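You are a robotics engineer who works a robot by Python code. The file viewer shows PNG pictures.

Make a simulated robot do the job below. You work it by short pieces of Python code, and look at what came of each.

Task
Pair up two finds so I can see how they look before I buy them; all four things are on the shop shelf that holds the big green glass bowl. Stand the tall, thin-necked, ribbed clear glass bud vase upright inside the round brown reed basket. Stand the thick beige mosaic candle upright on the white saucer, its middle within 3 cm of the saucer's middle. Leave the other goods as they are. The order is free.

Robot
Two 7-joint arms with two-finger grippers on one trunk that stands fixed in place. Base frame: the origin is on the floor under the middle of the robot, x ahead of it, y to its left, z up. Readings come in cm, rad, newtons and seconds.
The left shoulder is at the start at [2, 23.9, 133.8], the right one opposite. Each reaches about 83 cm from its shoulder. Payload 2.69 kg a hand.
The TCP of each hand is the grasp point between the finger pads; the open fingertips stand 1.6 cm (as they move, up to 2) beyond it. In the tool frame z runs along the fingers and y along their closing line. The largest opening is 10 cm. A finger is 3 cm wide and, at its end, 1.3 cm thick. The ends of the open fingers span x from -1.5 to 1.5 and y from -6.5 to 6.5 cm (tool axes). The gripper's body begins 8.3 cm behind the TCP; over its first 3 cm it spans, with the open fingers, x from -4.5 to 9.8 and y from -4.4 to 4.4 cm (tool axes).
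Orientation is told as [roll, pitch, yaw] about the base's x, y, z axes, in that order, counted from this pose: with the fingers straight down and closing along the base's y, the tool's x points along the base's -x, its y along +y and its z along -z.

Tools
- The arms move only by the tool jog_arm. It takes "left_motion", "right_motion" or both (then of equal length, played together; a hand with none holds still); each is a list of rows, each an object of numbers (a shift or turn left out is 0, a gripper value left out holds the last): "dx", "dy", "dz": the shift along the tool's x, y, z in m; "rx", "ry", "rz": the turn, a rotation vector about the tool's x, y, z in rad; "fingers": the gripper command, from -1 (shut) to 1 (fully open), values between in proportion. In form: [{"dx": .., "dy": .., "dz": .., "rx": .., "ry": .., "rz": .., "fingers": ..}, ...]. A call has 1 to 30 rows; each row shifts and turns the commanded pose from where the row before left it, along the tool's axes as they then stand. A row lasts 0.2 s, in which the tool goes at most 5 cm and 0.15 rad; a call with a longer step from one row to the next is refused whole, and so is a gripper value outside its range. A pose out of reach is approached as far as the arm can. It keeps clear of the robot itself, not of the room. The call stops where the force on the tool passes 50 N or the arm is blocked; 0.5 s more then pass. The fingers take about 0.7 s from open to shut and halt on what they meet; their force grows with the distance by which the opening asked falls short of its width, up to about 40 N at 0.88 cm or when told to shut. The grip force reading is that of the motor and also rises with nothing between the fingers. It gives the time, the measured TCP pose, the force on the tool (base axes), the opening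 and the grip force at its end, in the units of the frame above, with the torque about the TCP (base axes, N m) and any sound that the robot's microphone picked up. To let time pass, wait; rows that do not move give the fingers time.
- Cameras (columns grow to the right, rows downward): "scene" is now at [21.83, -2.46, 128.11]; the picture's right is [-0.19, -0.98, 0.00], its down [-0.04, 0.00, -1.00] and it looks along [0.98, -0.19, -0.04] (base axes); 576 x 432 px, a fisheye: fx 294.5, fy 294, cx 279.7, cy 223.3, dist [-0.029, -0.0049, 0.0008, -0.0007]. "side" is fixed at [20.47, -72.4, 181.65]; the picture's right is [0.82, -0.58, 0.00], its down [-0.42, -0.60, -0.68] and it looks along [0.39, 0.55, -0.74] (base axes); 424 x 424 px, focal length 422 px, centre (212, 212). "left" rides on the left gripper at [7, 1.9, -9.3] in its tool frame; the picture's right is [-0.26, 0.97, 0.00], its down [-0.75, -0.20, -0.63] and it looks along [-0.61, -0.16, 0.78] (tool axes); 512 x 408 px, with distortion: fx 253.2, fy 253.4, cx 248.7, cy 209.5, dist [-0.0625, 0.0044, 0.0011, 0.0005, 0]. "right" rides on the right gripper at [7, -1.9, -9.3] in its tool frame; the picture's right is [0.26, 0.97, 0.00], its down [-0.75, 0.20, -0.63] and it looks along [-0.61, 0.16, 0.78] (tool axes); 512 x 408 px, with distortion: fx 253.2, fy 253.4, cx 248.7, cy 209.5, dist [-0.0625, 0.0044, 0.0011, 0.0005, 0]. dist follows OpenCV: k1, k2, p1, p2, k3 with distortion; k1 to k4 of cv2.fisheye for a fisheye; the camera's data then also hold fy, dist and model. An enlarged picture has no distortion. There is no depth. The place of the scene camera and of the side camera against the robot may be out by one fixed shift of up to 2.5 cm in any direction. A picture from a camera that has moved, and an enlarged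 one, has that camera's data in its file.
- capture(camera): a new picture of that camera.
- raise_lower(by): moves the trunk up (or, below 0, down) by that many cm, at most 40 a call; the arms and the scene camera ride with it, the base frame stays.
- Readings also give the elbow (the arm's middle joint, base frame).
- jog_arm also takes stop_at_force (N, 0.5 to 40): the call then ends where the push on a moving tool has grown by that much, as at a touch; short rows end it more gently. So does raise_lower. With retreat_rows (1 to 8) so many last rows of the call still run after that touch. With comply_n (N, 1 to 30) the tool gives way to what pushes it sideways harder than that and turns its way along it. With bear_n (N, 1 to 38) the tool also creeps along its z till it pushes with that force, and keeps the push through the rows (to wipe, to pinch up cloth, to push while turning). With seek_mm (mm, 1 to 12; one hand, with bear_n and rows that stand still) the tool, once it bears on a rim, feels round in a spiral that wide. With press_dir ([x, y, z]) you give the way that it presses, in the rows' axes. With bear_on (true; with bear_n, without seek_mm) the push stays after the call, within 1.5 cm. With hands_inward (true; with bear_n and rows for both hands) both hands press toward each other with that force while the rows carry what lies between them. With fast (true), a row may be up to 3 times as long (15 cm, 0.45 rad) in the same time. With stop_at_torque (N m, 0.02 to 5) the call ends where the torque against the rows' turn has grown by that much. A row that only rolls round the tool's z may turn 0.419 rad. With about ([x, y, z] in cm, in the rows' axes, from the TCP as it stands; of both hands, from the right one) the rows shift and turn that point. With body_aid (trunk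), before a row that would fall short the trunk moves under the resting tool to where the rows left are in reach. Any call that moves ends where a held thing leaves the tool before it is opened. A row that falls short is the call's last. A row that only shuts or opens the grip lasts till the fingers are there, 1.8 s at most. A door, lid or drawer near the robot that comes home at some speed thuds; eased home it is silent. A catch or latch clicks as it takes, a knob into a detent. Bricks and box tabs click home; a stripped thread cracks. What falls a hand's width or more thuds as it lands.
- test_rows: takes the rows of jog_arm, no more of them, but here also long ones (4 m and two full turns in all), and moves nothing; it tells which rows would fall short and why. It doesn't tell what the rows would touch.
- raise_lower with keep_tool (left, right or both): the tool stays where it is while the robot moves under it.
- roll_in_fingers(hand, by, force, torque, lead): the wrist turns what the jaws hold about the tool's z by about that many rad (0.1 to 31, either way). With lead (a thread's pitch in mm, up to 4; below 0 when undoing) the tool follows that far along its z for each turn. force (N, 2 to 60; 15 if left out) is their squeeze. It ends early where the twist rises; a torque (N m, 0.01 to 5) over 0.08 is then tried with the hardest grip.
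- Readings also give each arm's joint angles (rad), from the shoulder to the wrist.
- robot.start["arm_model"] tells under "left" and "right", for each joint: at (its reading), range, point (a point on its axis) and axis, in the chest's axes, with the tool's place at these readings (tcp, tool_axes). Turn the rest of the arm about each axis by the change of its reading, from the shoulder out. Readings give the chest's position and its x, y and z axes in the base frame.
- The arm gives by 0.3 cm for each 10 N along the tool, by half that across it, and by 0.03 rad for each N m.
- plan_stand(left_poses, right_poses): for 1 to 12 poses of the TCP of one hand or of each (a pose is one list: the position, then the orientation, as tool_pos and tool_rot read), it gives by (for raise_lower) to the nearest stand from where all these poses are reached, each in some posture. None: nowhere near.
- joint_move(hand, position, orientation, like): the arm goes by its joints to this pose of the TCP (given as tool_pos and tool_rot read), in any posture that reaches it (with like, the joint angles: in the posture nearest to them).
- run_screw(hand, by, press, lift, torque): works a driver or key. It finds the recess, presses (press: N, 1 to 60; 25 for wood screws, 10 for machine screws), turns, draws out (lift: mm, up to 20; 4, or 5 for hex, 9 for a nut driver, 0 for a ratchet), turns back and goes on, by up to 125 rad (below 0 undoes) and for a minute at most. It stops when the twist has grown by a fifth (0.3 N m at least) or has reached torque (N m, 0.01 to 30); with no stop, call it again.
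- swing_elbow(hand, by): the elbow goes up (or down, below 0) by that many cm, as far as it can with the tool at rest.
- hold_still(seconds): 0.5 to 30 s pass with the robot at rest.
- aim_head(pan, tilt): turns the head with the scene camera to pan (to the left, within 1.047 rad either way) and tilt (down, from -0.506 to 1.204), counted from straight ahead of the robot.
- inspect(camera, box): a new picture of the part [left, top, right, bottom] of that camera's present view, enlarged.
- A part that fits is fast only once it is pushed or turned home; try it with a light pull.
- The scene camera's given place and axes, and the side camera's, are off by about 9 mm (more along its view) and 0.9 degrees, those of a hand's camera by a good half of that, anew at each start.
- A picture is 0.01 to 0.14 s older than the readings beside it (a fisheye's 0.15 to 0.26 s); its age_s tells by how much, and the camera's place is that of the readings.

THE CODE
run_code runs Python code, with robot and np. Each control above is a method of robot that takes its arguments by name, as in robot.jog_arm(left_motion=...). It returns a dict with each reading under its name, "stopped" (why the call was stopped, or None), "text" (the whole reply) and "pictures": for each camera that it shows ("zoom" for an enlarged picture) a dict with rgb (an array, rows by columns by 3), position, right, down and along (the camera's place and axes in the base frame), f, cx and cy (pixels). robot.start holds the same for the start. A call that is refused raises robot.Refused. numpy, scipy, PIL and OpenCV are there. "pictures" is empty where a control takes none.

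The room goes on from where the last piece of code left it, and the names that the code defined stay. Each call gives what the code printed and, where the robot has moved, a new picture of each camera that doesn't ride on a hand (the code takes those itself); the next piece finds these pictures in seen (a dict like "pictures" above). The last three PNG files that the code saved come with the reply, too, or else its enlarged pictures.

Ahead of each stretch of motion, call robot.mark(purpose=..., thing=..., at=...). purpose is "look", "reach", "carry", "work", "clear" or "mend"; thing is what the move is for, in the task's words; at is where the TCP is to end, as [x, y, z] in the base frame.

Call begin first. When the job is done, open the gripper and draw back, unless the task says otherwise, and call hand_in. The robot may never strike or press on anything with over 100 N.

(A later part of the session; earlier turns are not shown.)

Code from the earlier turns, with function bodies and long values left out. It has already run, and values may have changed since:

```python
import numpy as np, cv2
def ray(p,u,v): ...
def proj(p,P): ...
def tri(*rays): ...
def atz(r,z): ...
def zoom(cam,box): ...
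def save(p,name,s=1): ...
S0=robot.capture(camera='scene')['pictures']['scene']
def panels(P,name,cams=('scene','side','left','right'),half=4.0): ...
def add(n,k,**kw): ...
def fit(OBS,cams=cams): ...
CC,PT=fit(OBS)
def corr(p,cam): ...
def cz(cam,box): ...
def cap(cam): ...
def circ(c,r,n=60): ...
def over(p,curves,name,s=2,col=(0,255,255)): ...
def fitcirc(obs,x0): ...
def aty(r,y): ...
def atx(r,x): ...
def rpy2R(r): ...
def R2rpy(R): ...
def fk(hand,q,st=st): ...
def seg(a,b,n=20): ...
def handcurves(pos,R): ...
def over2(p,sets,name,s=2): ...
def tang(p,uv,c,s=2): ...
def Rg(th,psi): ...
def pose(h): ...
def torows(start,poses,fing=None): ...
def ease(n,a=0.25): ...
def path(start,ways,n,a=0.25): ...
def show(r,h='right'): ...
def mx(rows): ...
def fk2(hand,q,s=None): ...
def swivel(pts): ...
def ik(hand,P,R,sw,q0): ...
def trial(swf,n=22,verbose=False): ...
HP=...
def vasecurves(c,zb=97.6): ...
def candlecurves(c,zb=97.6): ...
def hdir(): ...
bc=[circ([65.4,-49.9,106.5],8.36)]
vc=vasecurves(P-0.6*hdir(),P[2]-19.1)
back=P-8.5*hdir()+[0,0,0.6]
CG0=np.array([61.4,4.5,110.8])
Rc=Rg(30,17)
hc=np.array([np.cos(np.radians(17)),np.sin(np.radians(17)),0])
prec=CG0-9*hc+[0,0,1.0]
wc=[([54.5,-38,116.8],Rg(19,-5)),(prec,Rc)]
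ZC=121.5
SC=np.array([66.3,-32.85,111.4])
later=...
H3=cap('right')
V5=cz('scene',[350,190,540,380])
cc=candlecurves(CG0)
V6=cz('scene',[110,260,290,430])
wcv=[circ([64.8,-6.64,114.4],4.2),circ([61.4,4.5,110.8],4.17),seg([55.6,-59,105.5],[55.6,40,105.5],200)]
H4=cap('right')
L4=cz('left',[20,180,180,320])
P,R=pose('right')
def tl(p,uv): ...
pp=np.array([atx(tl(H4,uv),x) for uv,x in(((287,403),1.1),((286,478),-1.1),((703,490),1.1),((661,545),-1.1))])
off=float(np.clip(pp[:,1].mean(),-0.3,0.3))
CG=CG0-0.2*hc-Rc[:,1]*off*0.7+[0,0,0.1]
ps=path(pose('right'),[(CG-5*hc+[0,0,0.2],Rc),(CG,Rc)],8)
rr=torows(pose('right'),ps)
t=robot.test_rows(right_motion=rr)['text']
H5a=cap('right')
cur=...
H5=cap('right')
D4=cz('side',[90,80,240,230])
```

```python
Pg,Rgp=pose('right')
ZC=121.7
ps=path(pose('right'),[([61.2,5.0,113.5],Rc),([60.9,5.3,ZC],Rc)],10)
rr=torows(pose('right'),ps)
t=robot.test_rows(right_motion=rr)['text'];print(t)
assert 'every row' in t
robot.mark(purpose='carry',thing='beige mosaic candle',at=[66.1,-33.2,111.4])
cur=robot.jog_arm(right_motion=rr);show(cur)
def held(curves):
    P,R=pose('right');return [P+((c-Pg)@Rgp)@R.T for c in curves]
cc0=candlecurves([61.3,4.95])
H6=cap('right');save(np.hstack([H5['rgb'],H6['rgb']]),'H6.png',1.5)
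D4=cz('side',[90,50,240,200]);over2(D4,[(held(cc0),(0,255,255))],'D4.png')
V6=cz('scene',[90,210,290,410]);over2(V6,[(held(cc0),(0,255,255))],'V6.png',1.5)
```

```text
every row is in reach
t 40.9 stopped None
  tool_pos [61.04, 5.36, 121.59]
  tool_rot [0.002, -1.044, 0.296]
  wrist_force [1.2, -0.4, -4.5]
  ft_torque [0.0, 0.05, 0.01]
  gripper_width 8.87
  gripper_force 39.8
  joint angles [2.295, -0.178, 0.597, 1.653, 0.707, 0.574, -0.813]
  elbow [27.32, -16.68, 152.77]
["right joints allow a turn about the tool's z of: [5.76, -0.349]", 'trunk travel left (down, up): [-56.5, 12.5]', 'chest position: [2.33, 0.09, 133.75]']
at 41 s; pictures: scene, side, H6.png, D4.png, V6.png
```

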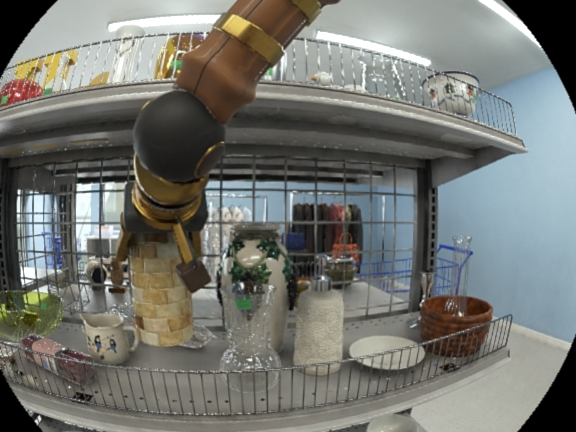

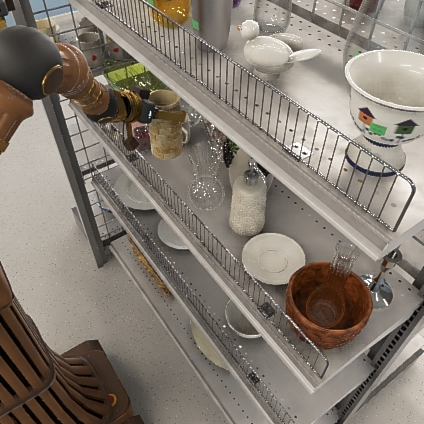

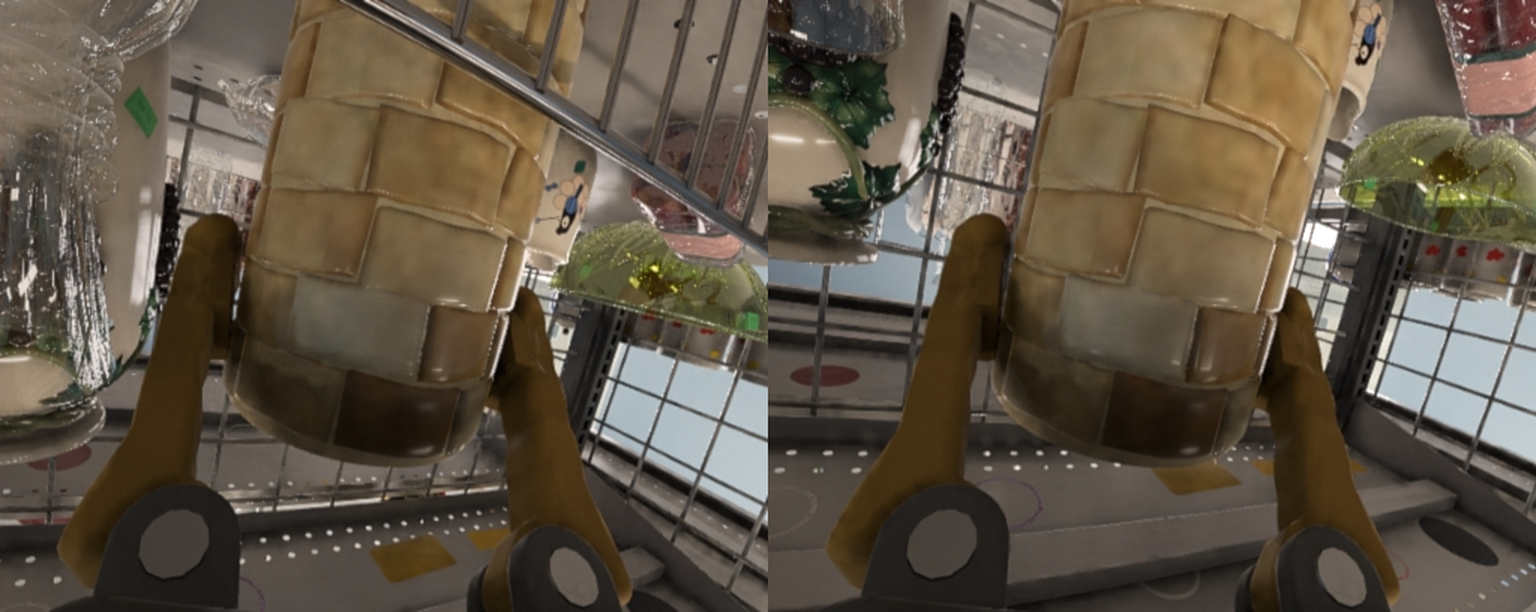

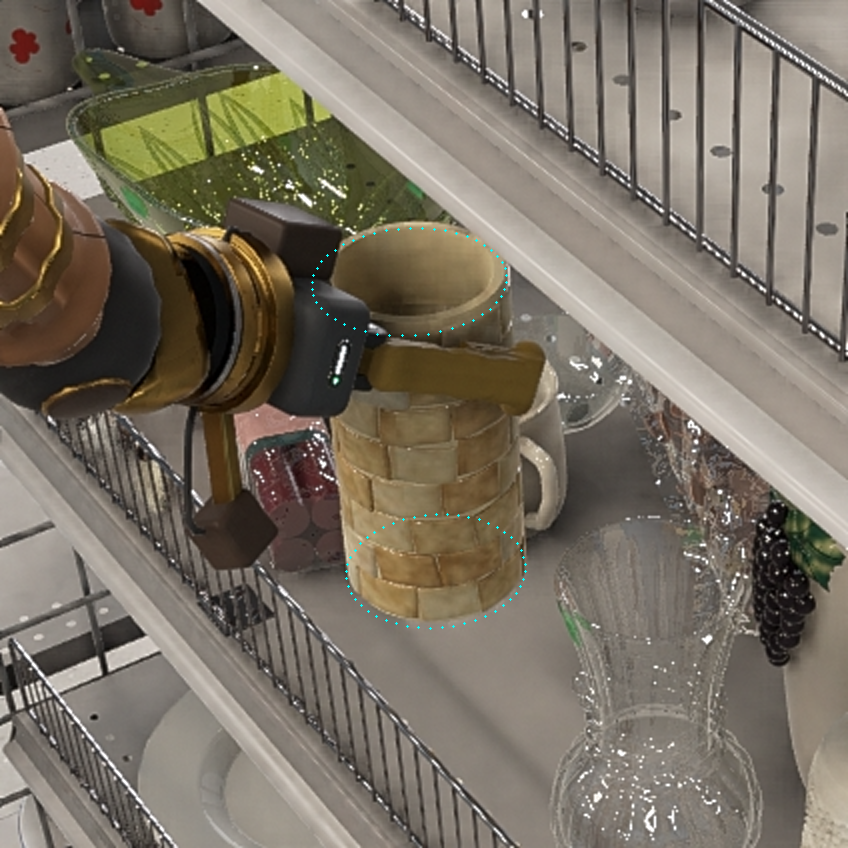

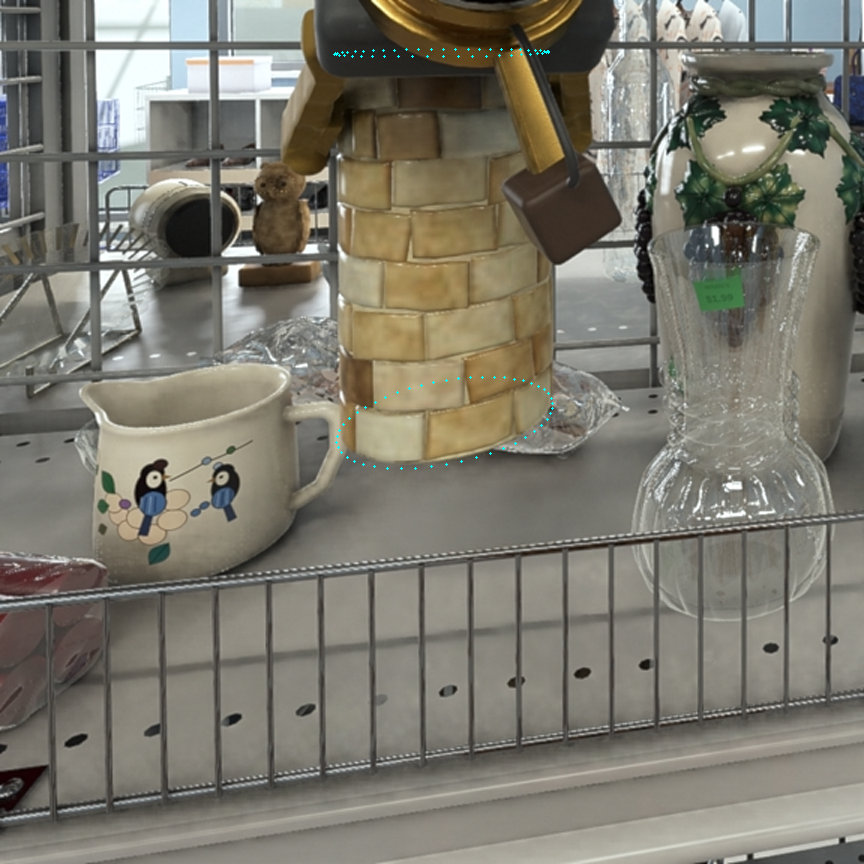

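```python
Rs=Rg(30,-3)
SC=np.array([66.1,-33.25,113.8])
wy=[([56,2.8,ZC],Rg(30,17)),([53.6,-6.5,ZC],Rg(30,13)),([55.3,-18,ZC],Rg(30,6)),([59,-28,ZC],Rg(30,0)),([63,-33,120.6],Rs),([65.6,-33.3,116.5],Rs),(SC,Rs)]
ps=path(pose('right'),wy,26,a=0.22)
rr=torows(pose('right'),ps);print(mx(rr))
print('wide gap',min(np.linalg.norm(p[0][:2]-[64.8,-6.64]) for p in ps)-8.4,'disp gap',min(np.linalg.norm(p[0][:2]-[69,-19.4]) for p in ps)-8,
 'nozzle',min(np.linalg.norm(P+R@[x,6,z]-[67.9,-25.1,117]) for P,R in ps for x in(-1.5,1.5) for z in(0,1.9)),
 'rail',min(P[2]-13.2-105.8 for P,R in ps if P[0]-4.2<56.5))
t=robot.test_rows(right_motion=rr)['text'];print(t)
assert 'every row' in t
cur=robot.jog_arm(right_motion=rr);show(cur)
sc=[circ(PT['saucer'],3.2)]
H7=cap('right');over2(H7,[(held(cc0),(0,255,255)),(sc,(255,0,0))],'H7.png')
D7=cz('side',[210,150,360,300]);over2(D7,[(held(cc0),(0,255,255)),(sc,(255,0,0))],'D7.png')
V7=cz('scene',[320,260,460,400]);over2(V7,[(held(cc0),(0,255,255)),(sc,(255,0,0))],'V7.png',1.5)
print([c[:-1].mean(0) for c in held(cc0)])
```

```text
(np.float64(0.029481133265937032), np.float64(0.026749939151195286))
wide gap 2.7996059295914435 disp gap 4.720467267750729 nozzle 2.413026058380049 rail 2.6141660286212556
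every row is in reach
t 46.8 stopped None
  tool_pos [65.9, -33.47, 113.83]
  tool_rot [0.006, -1.046, -0.056]
  wrist_force [0.1, 0.7, -4.9]
  ft_torque [-0.01, 0.02, -0.01]
  gripper_width 8.87
  gripper_force 39.3
  joint angles [2.145, 0.569, 0.311, 1.688, 0.124, 0.553, -0.717]
  elbow [26.77, -40.48, 146.29]
["right joints allow a turn about the tool's z of: [5.411, -2.967]", 'trunk travel left (down, up): [-56.5, 12.5]', 'chest position: [2.34, 0.06, 133.71]']
[array([ 66.08, -33.06, 116.22]), array([ 66.07, -33.02, 100.62])]
at 47 s; pictures: scene, side, H7.png, D7.png, V7.png
```

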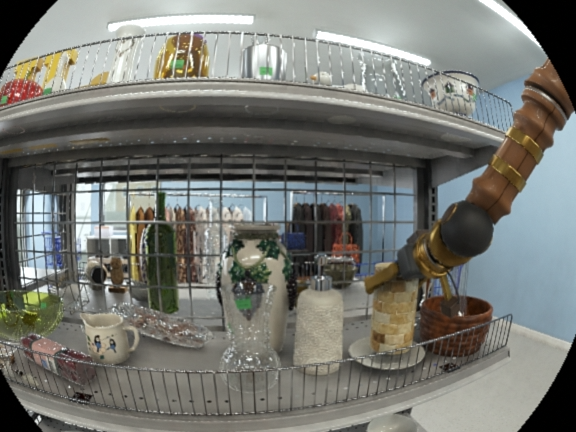

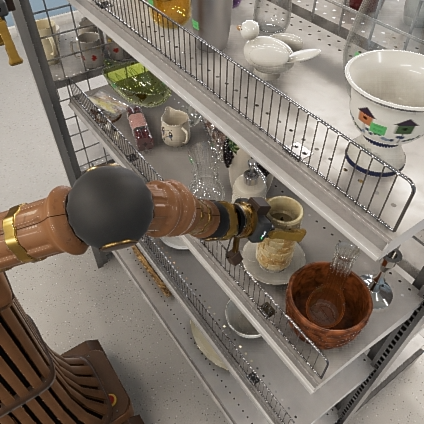

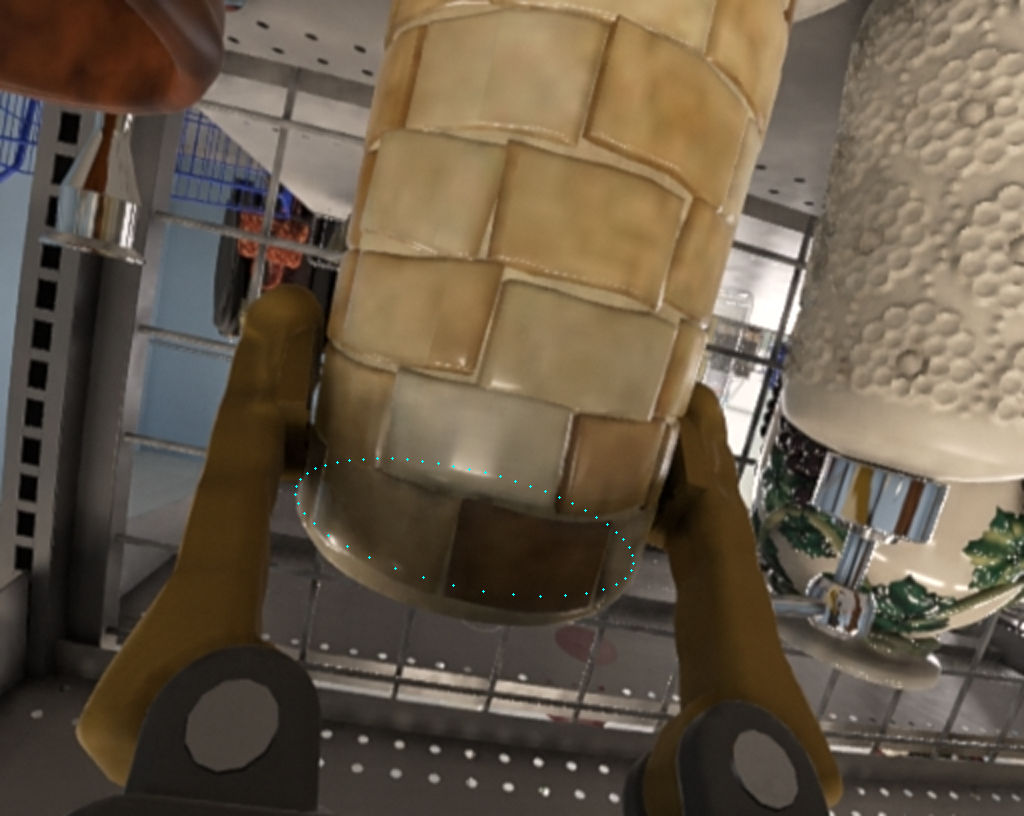

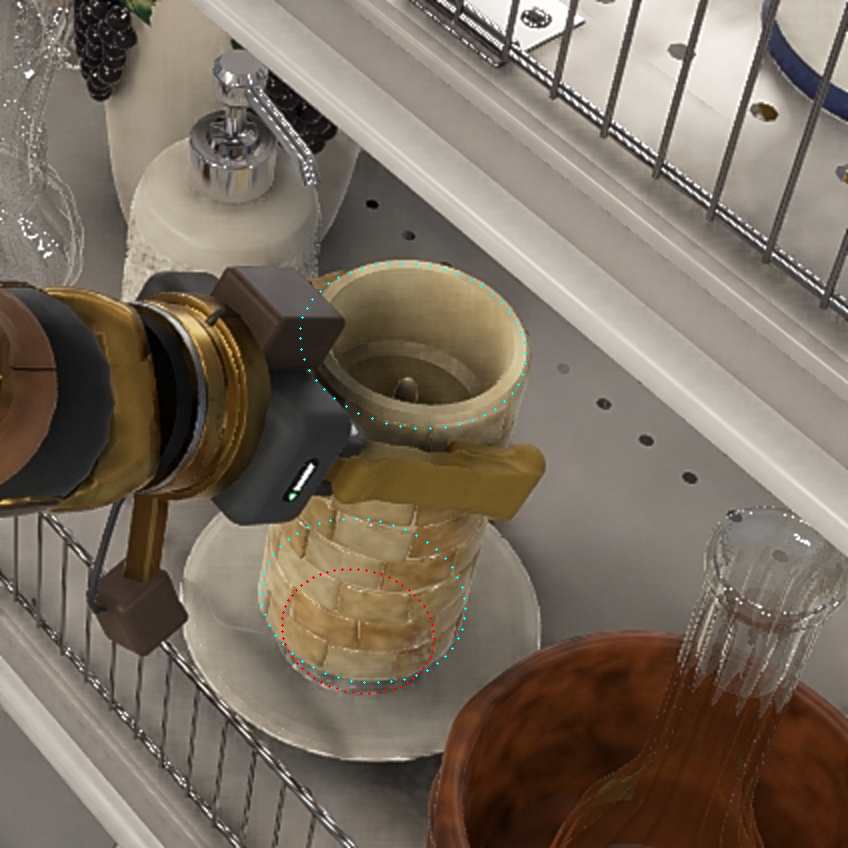

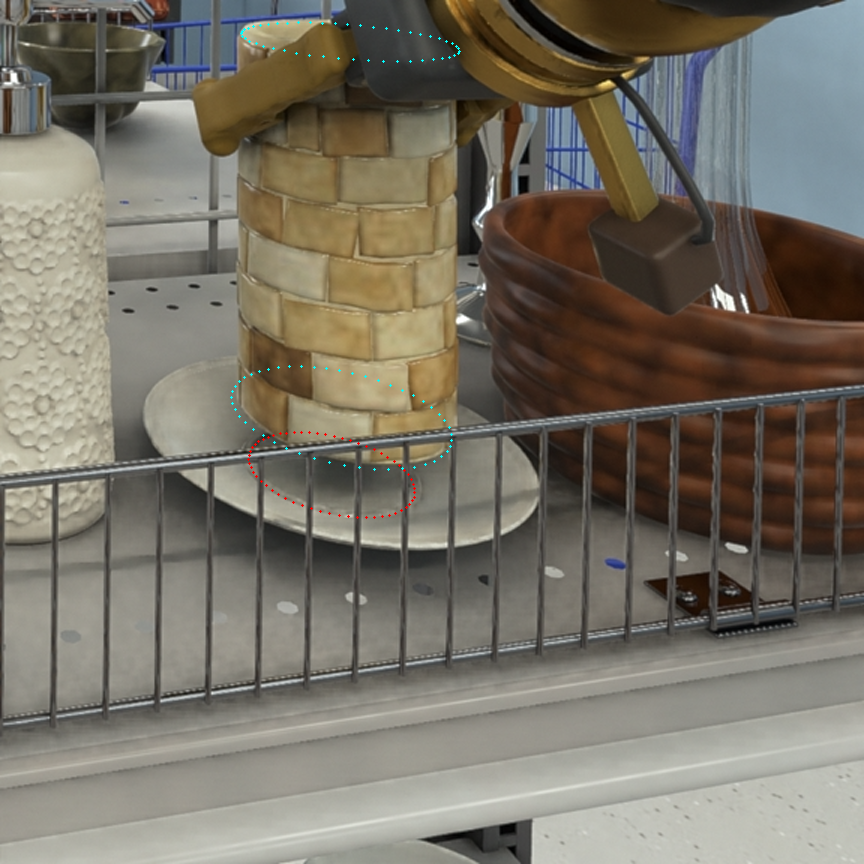

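```python
P,R=pose('right')
dz=np.cumsum([0.4]*4+[0.2]*8)
ps=[(P+np.array([0.22,0.25,0])*min(1,(i+1)/4)+[0,0,-d],R) for i,d in enumerate(dz)]
cur=robot.jog_arm(right_motion=torows((P,R),ps),stop_at_force=5);show(cur)
D7=cz('side',[210,150,360,300]);over2(D7,[(held(cc0),(0,255,255)),(sc,(255,0,0))],'D7.png')
V7=cz('scene',[320,260,460,400]);over2(V7,[(held(cc0),(0,255,255)),(sc,(255,0,0))],'V7.png',1.5)
print([c[:-1].mean(0) for c in held(cc0)])
```

```text
t 49.5 stopped stopped in row 11 (right hand): the force on the tool changed by as much as was asked; the commanded pose now lies on the row's line, as far along as the tool got
  tool_pos [66.1, -33.08, 111.45]
  tool_rot [0.0, -1.046, -0.054]
  wrist_force [-1.2, -0.8, -2.3]
  ft_torque [-0.06, -0.03, 0.01]
  gripper_width 8.87
  gripper_force 38.9
  joint angles [2.072, 0.564, 0.337, 1.651, 0.087, 0.576, -0.695]
  elbow [27.58, -40.23, 144.54]
["right joints allow a turn about the tool's z of: [5.411, -2.967]", 'trunk travel left (down, up): [-56.4, 12.6]', 'chest position: [2.33, 0.07, 133.7]', "stopped in row 11 (right hand): the force on the tool changed by as much as was asked; the commanded pose now lies on the row's line, as far along as the tool got"]
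[array([ 66.29, -32.67, 113.84]), array([ 66.27, -32.67,  98.24])]
at 50 s; pictures: scene, side, D7.png, V7.png
```

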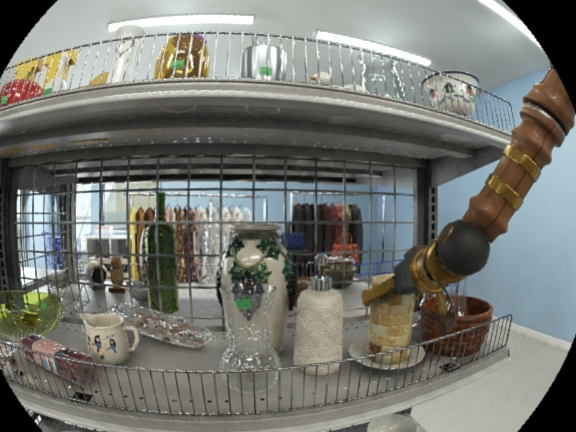

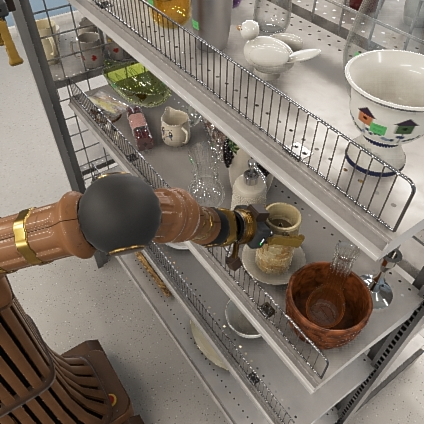

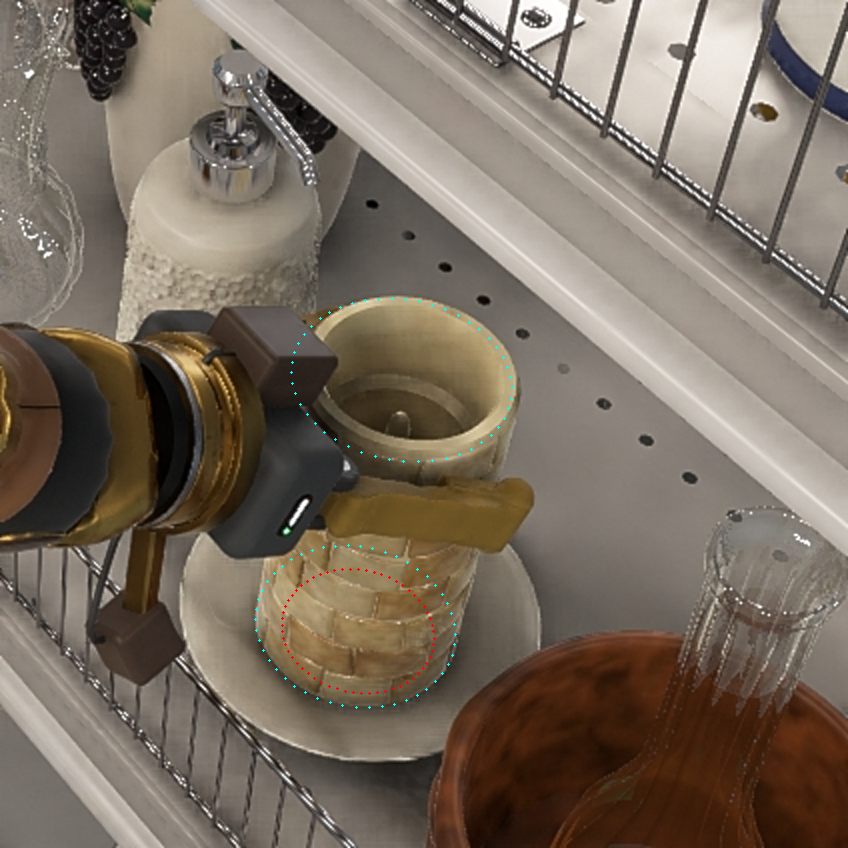

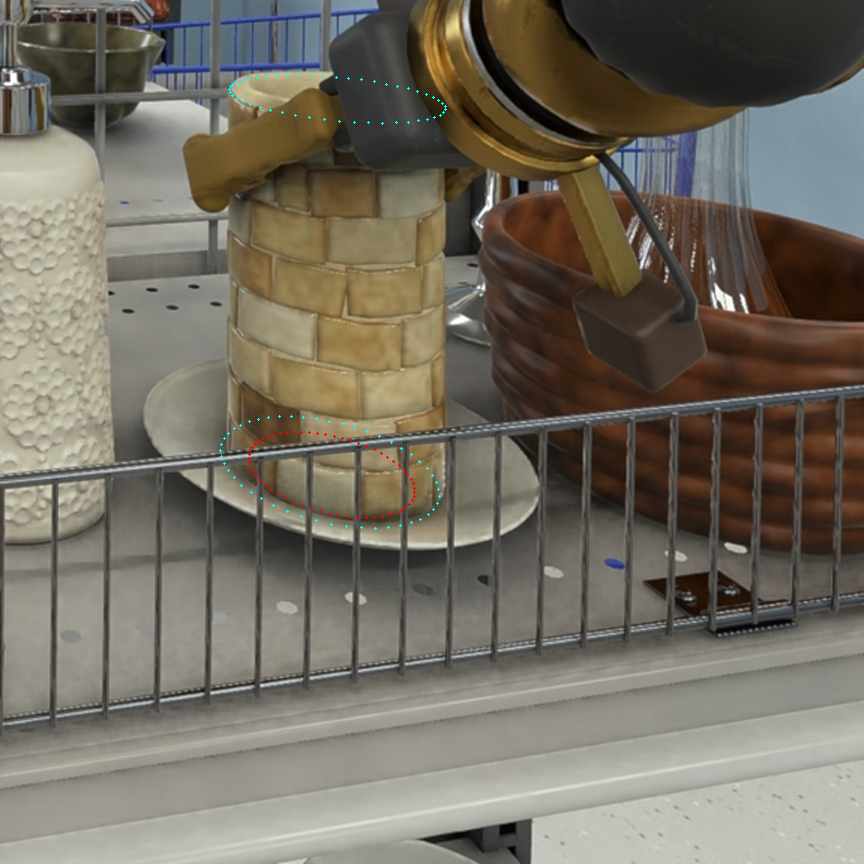

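```python
P,R=pose('right');back=P-17*hdir()+[0,0,5]
ps=[(P,R)]*3+path((P,R),[(back,R)],10,a=0.35)
rr=torows((P,R),ps,[0.82,1,1]+[1]*10)
t=robot.test_rows(right_motion=rr)['text'];print(t)
assert 'every row' in t
robot.mark(purpose='clear',thing='beige mosaic candle',at=[float(v) for v in back])
cur=robot.jog_arm(right_motion=rr);show(cur)
fin=candlecurves(PT['saucer'],98.2)+vasecurves([65.4,-49.9],98.2)
D8=cz('side',[200,160,400,360]);over2(D8,[(fin+bc,(0,255,255))],'D8.png')
V8=cz('scene',[320,210,510,400]);over2(V8,[(fin+bc,(0,255,255))],'V8.png',1.5)
S9=robot.capture(camera='scene')['pictures']['scene']
save(np.vstack([S0['rgb'][200:432],S9['rgb'][200:432]]),'before_after.png',2)
```

```text
every row is in reach
t 52.6 stopped None
  tool_pos [49.3, -32.16, 116.42]
  tool_rot [0.004, -1.047, -0.056]
  wrist_force [-0.1, 0.1, 0.3]
  ft_torque [0.03, -0.02, 0.01]
  gripper_width 10.0
  gripper_force 0.0
  joint angles [2.501, 0.768, 0.093, 2.365, 0.038, 0.918, -0.77]
  elbow [18.58, -46.1, 150.88]
["right joints allow a turn about the tool's z of: [4.712, -2.618]", 'trunk travel left (down, up): [-56.4, 12.6]', 'chest position: [2.28, 0.08, 133.7]']
at 53 s; pictures: scene, side, D8.png, V8.png, before_after.png
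```

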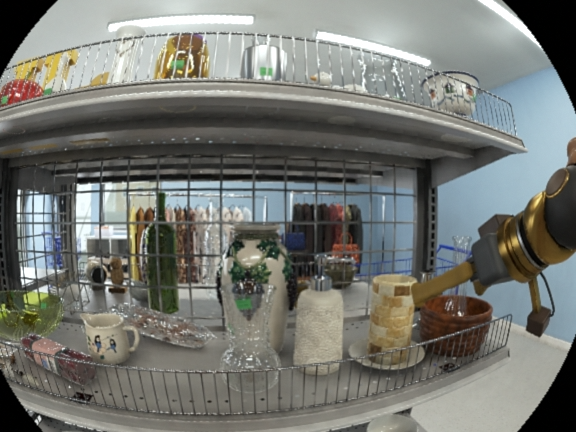

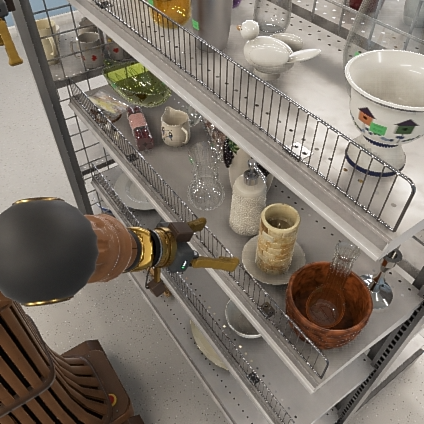

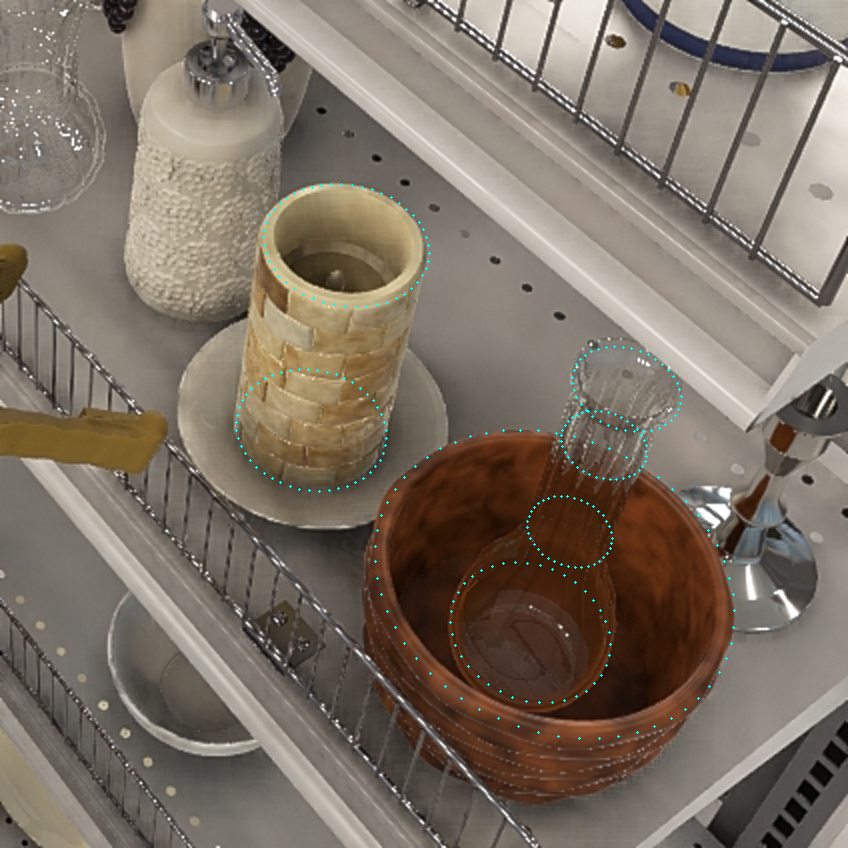

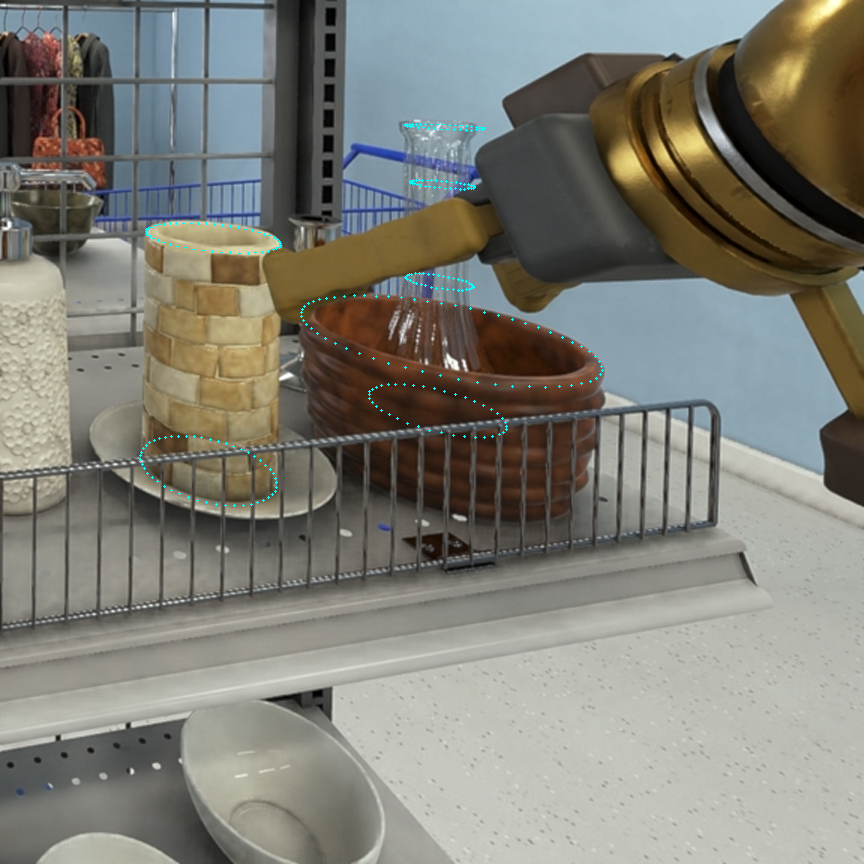

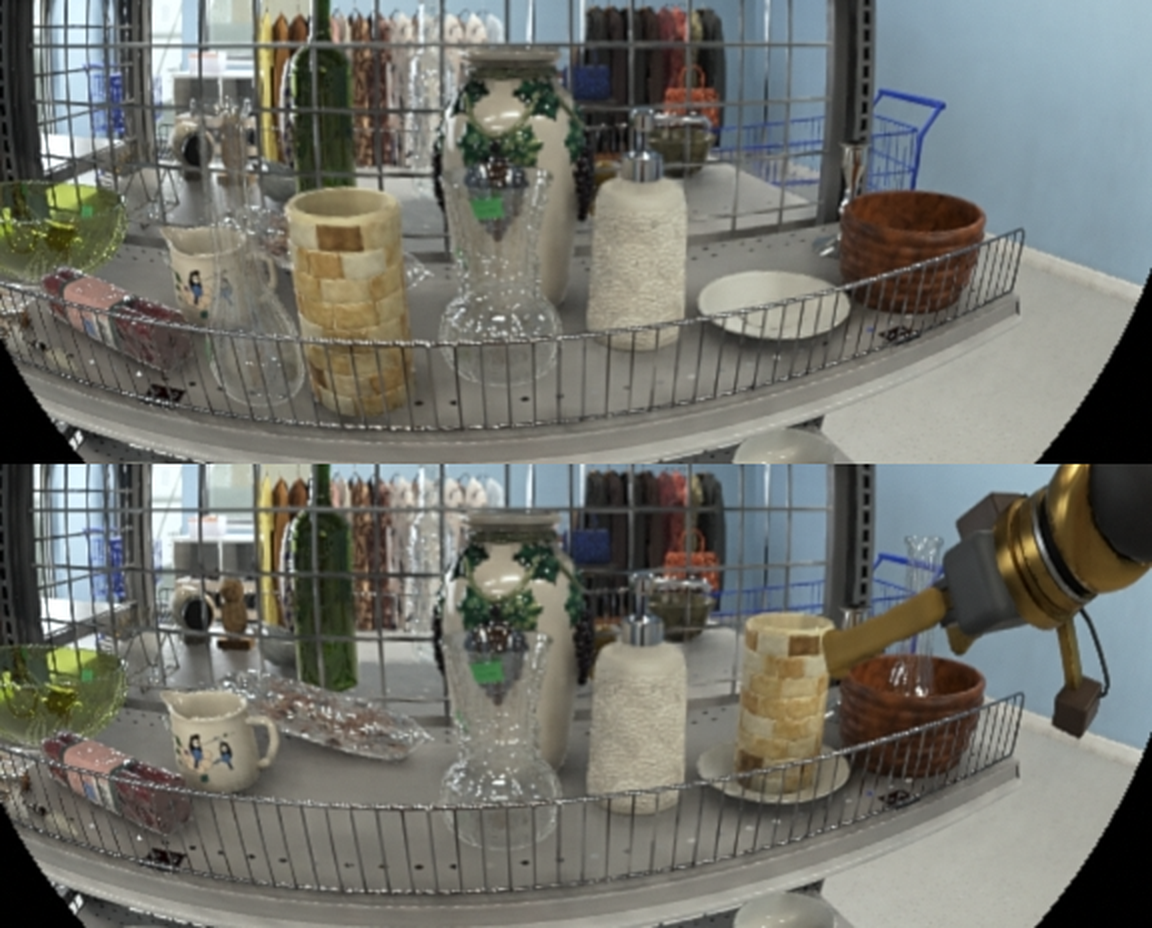

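Request:
hand_in()

```text
Handed in.
```

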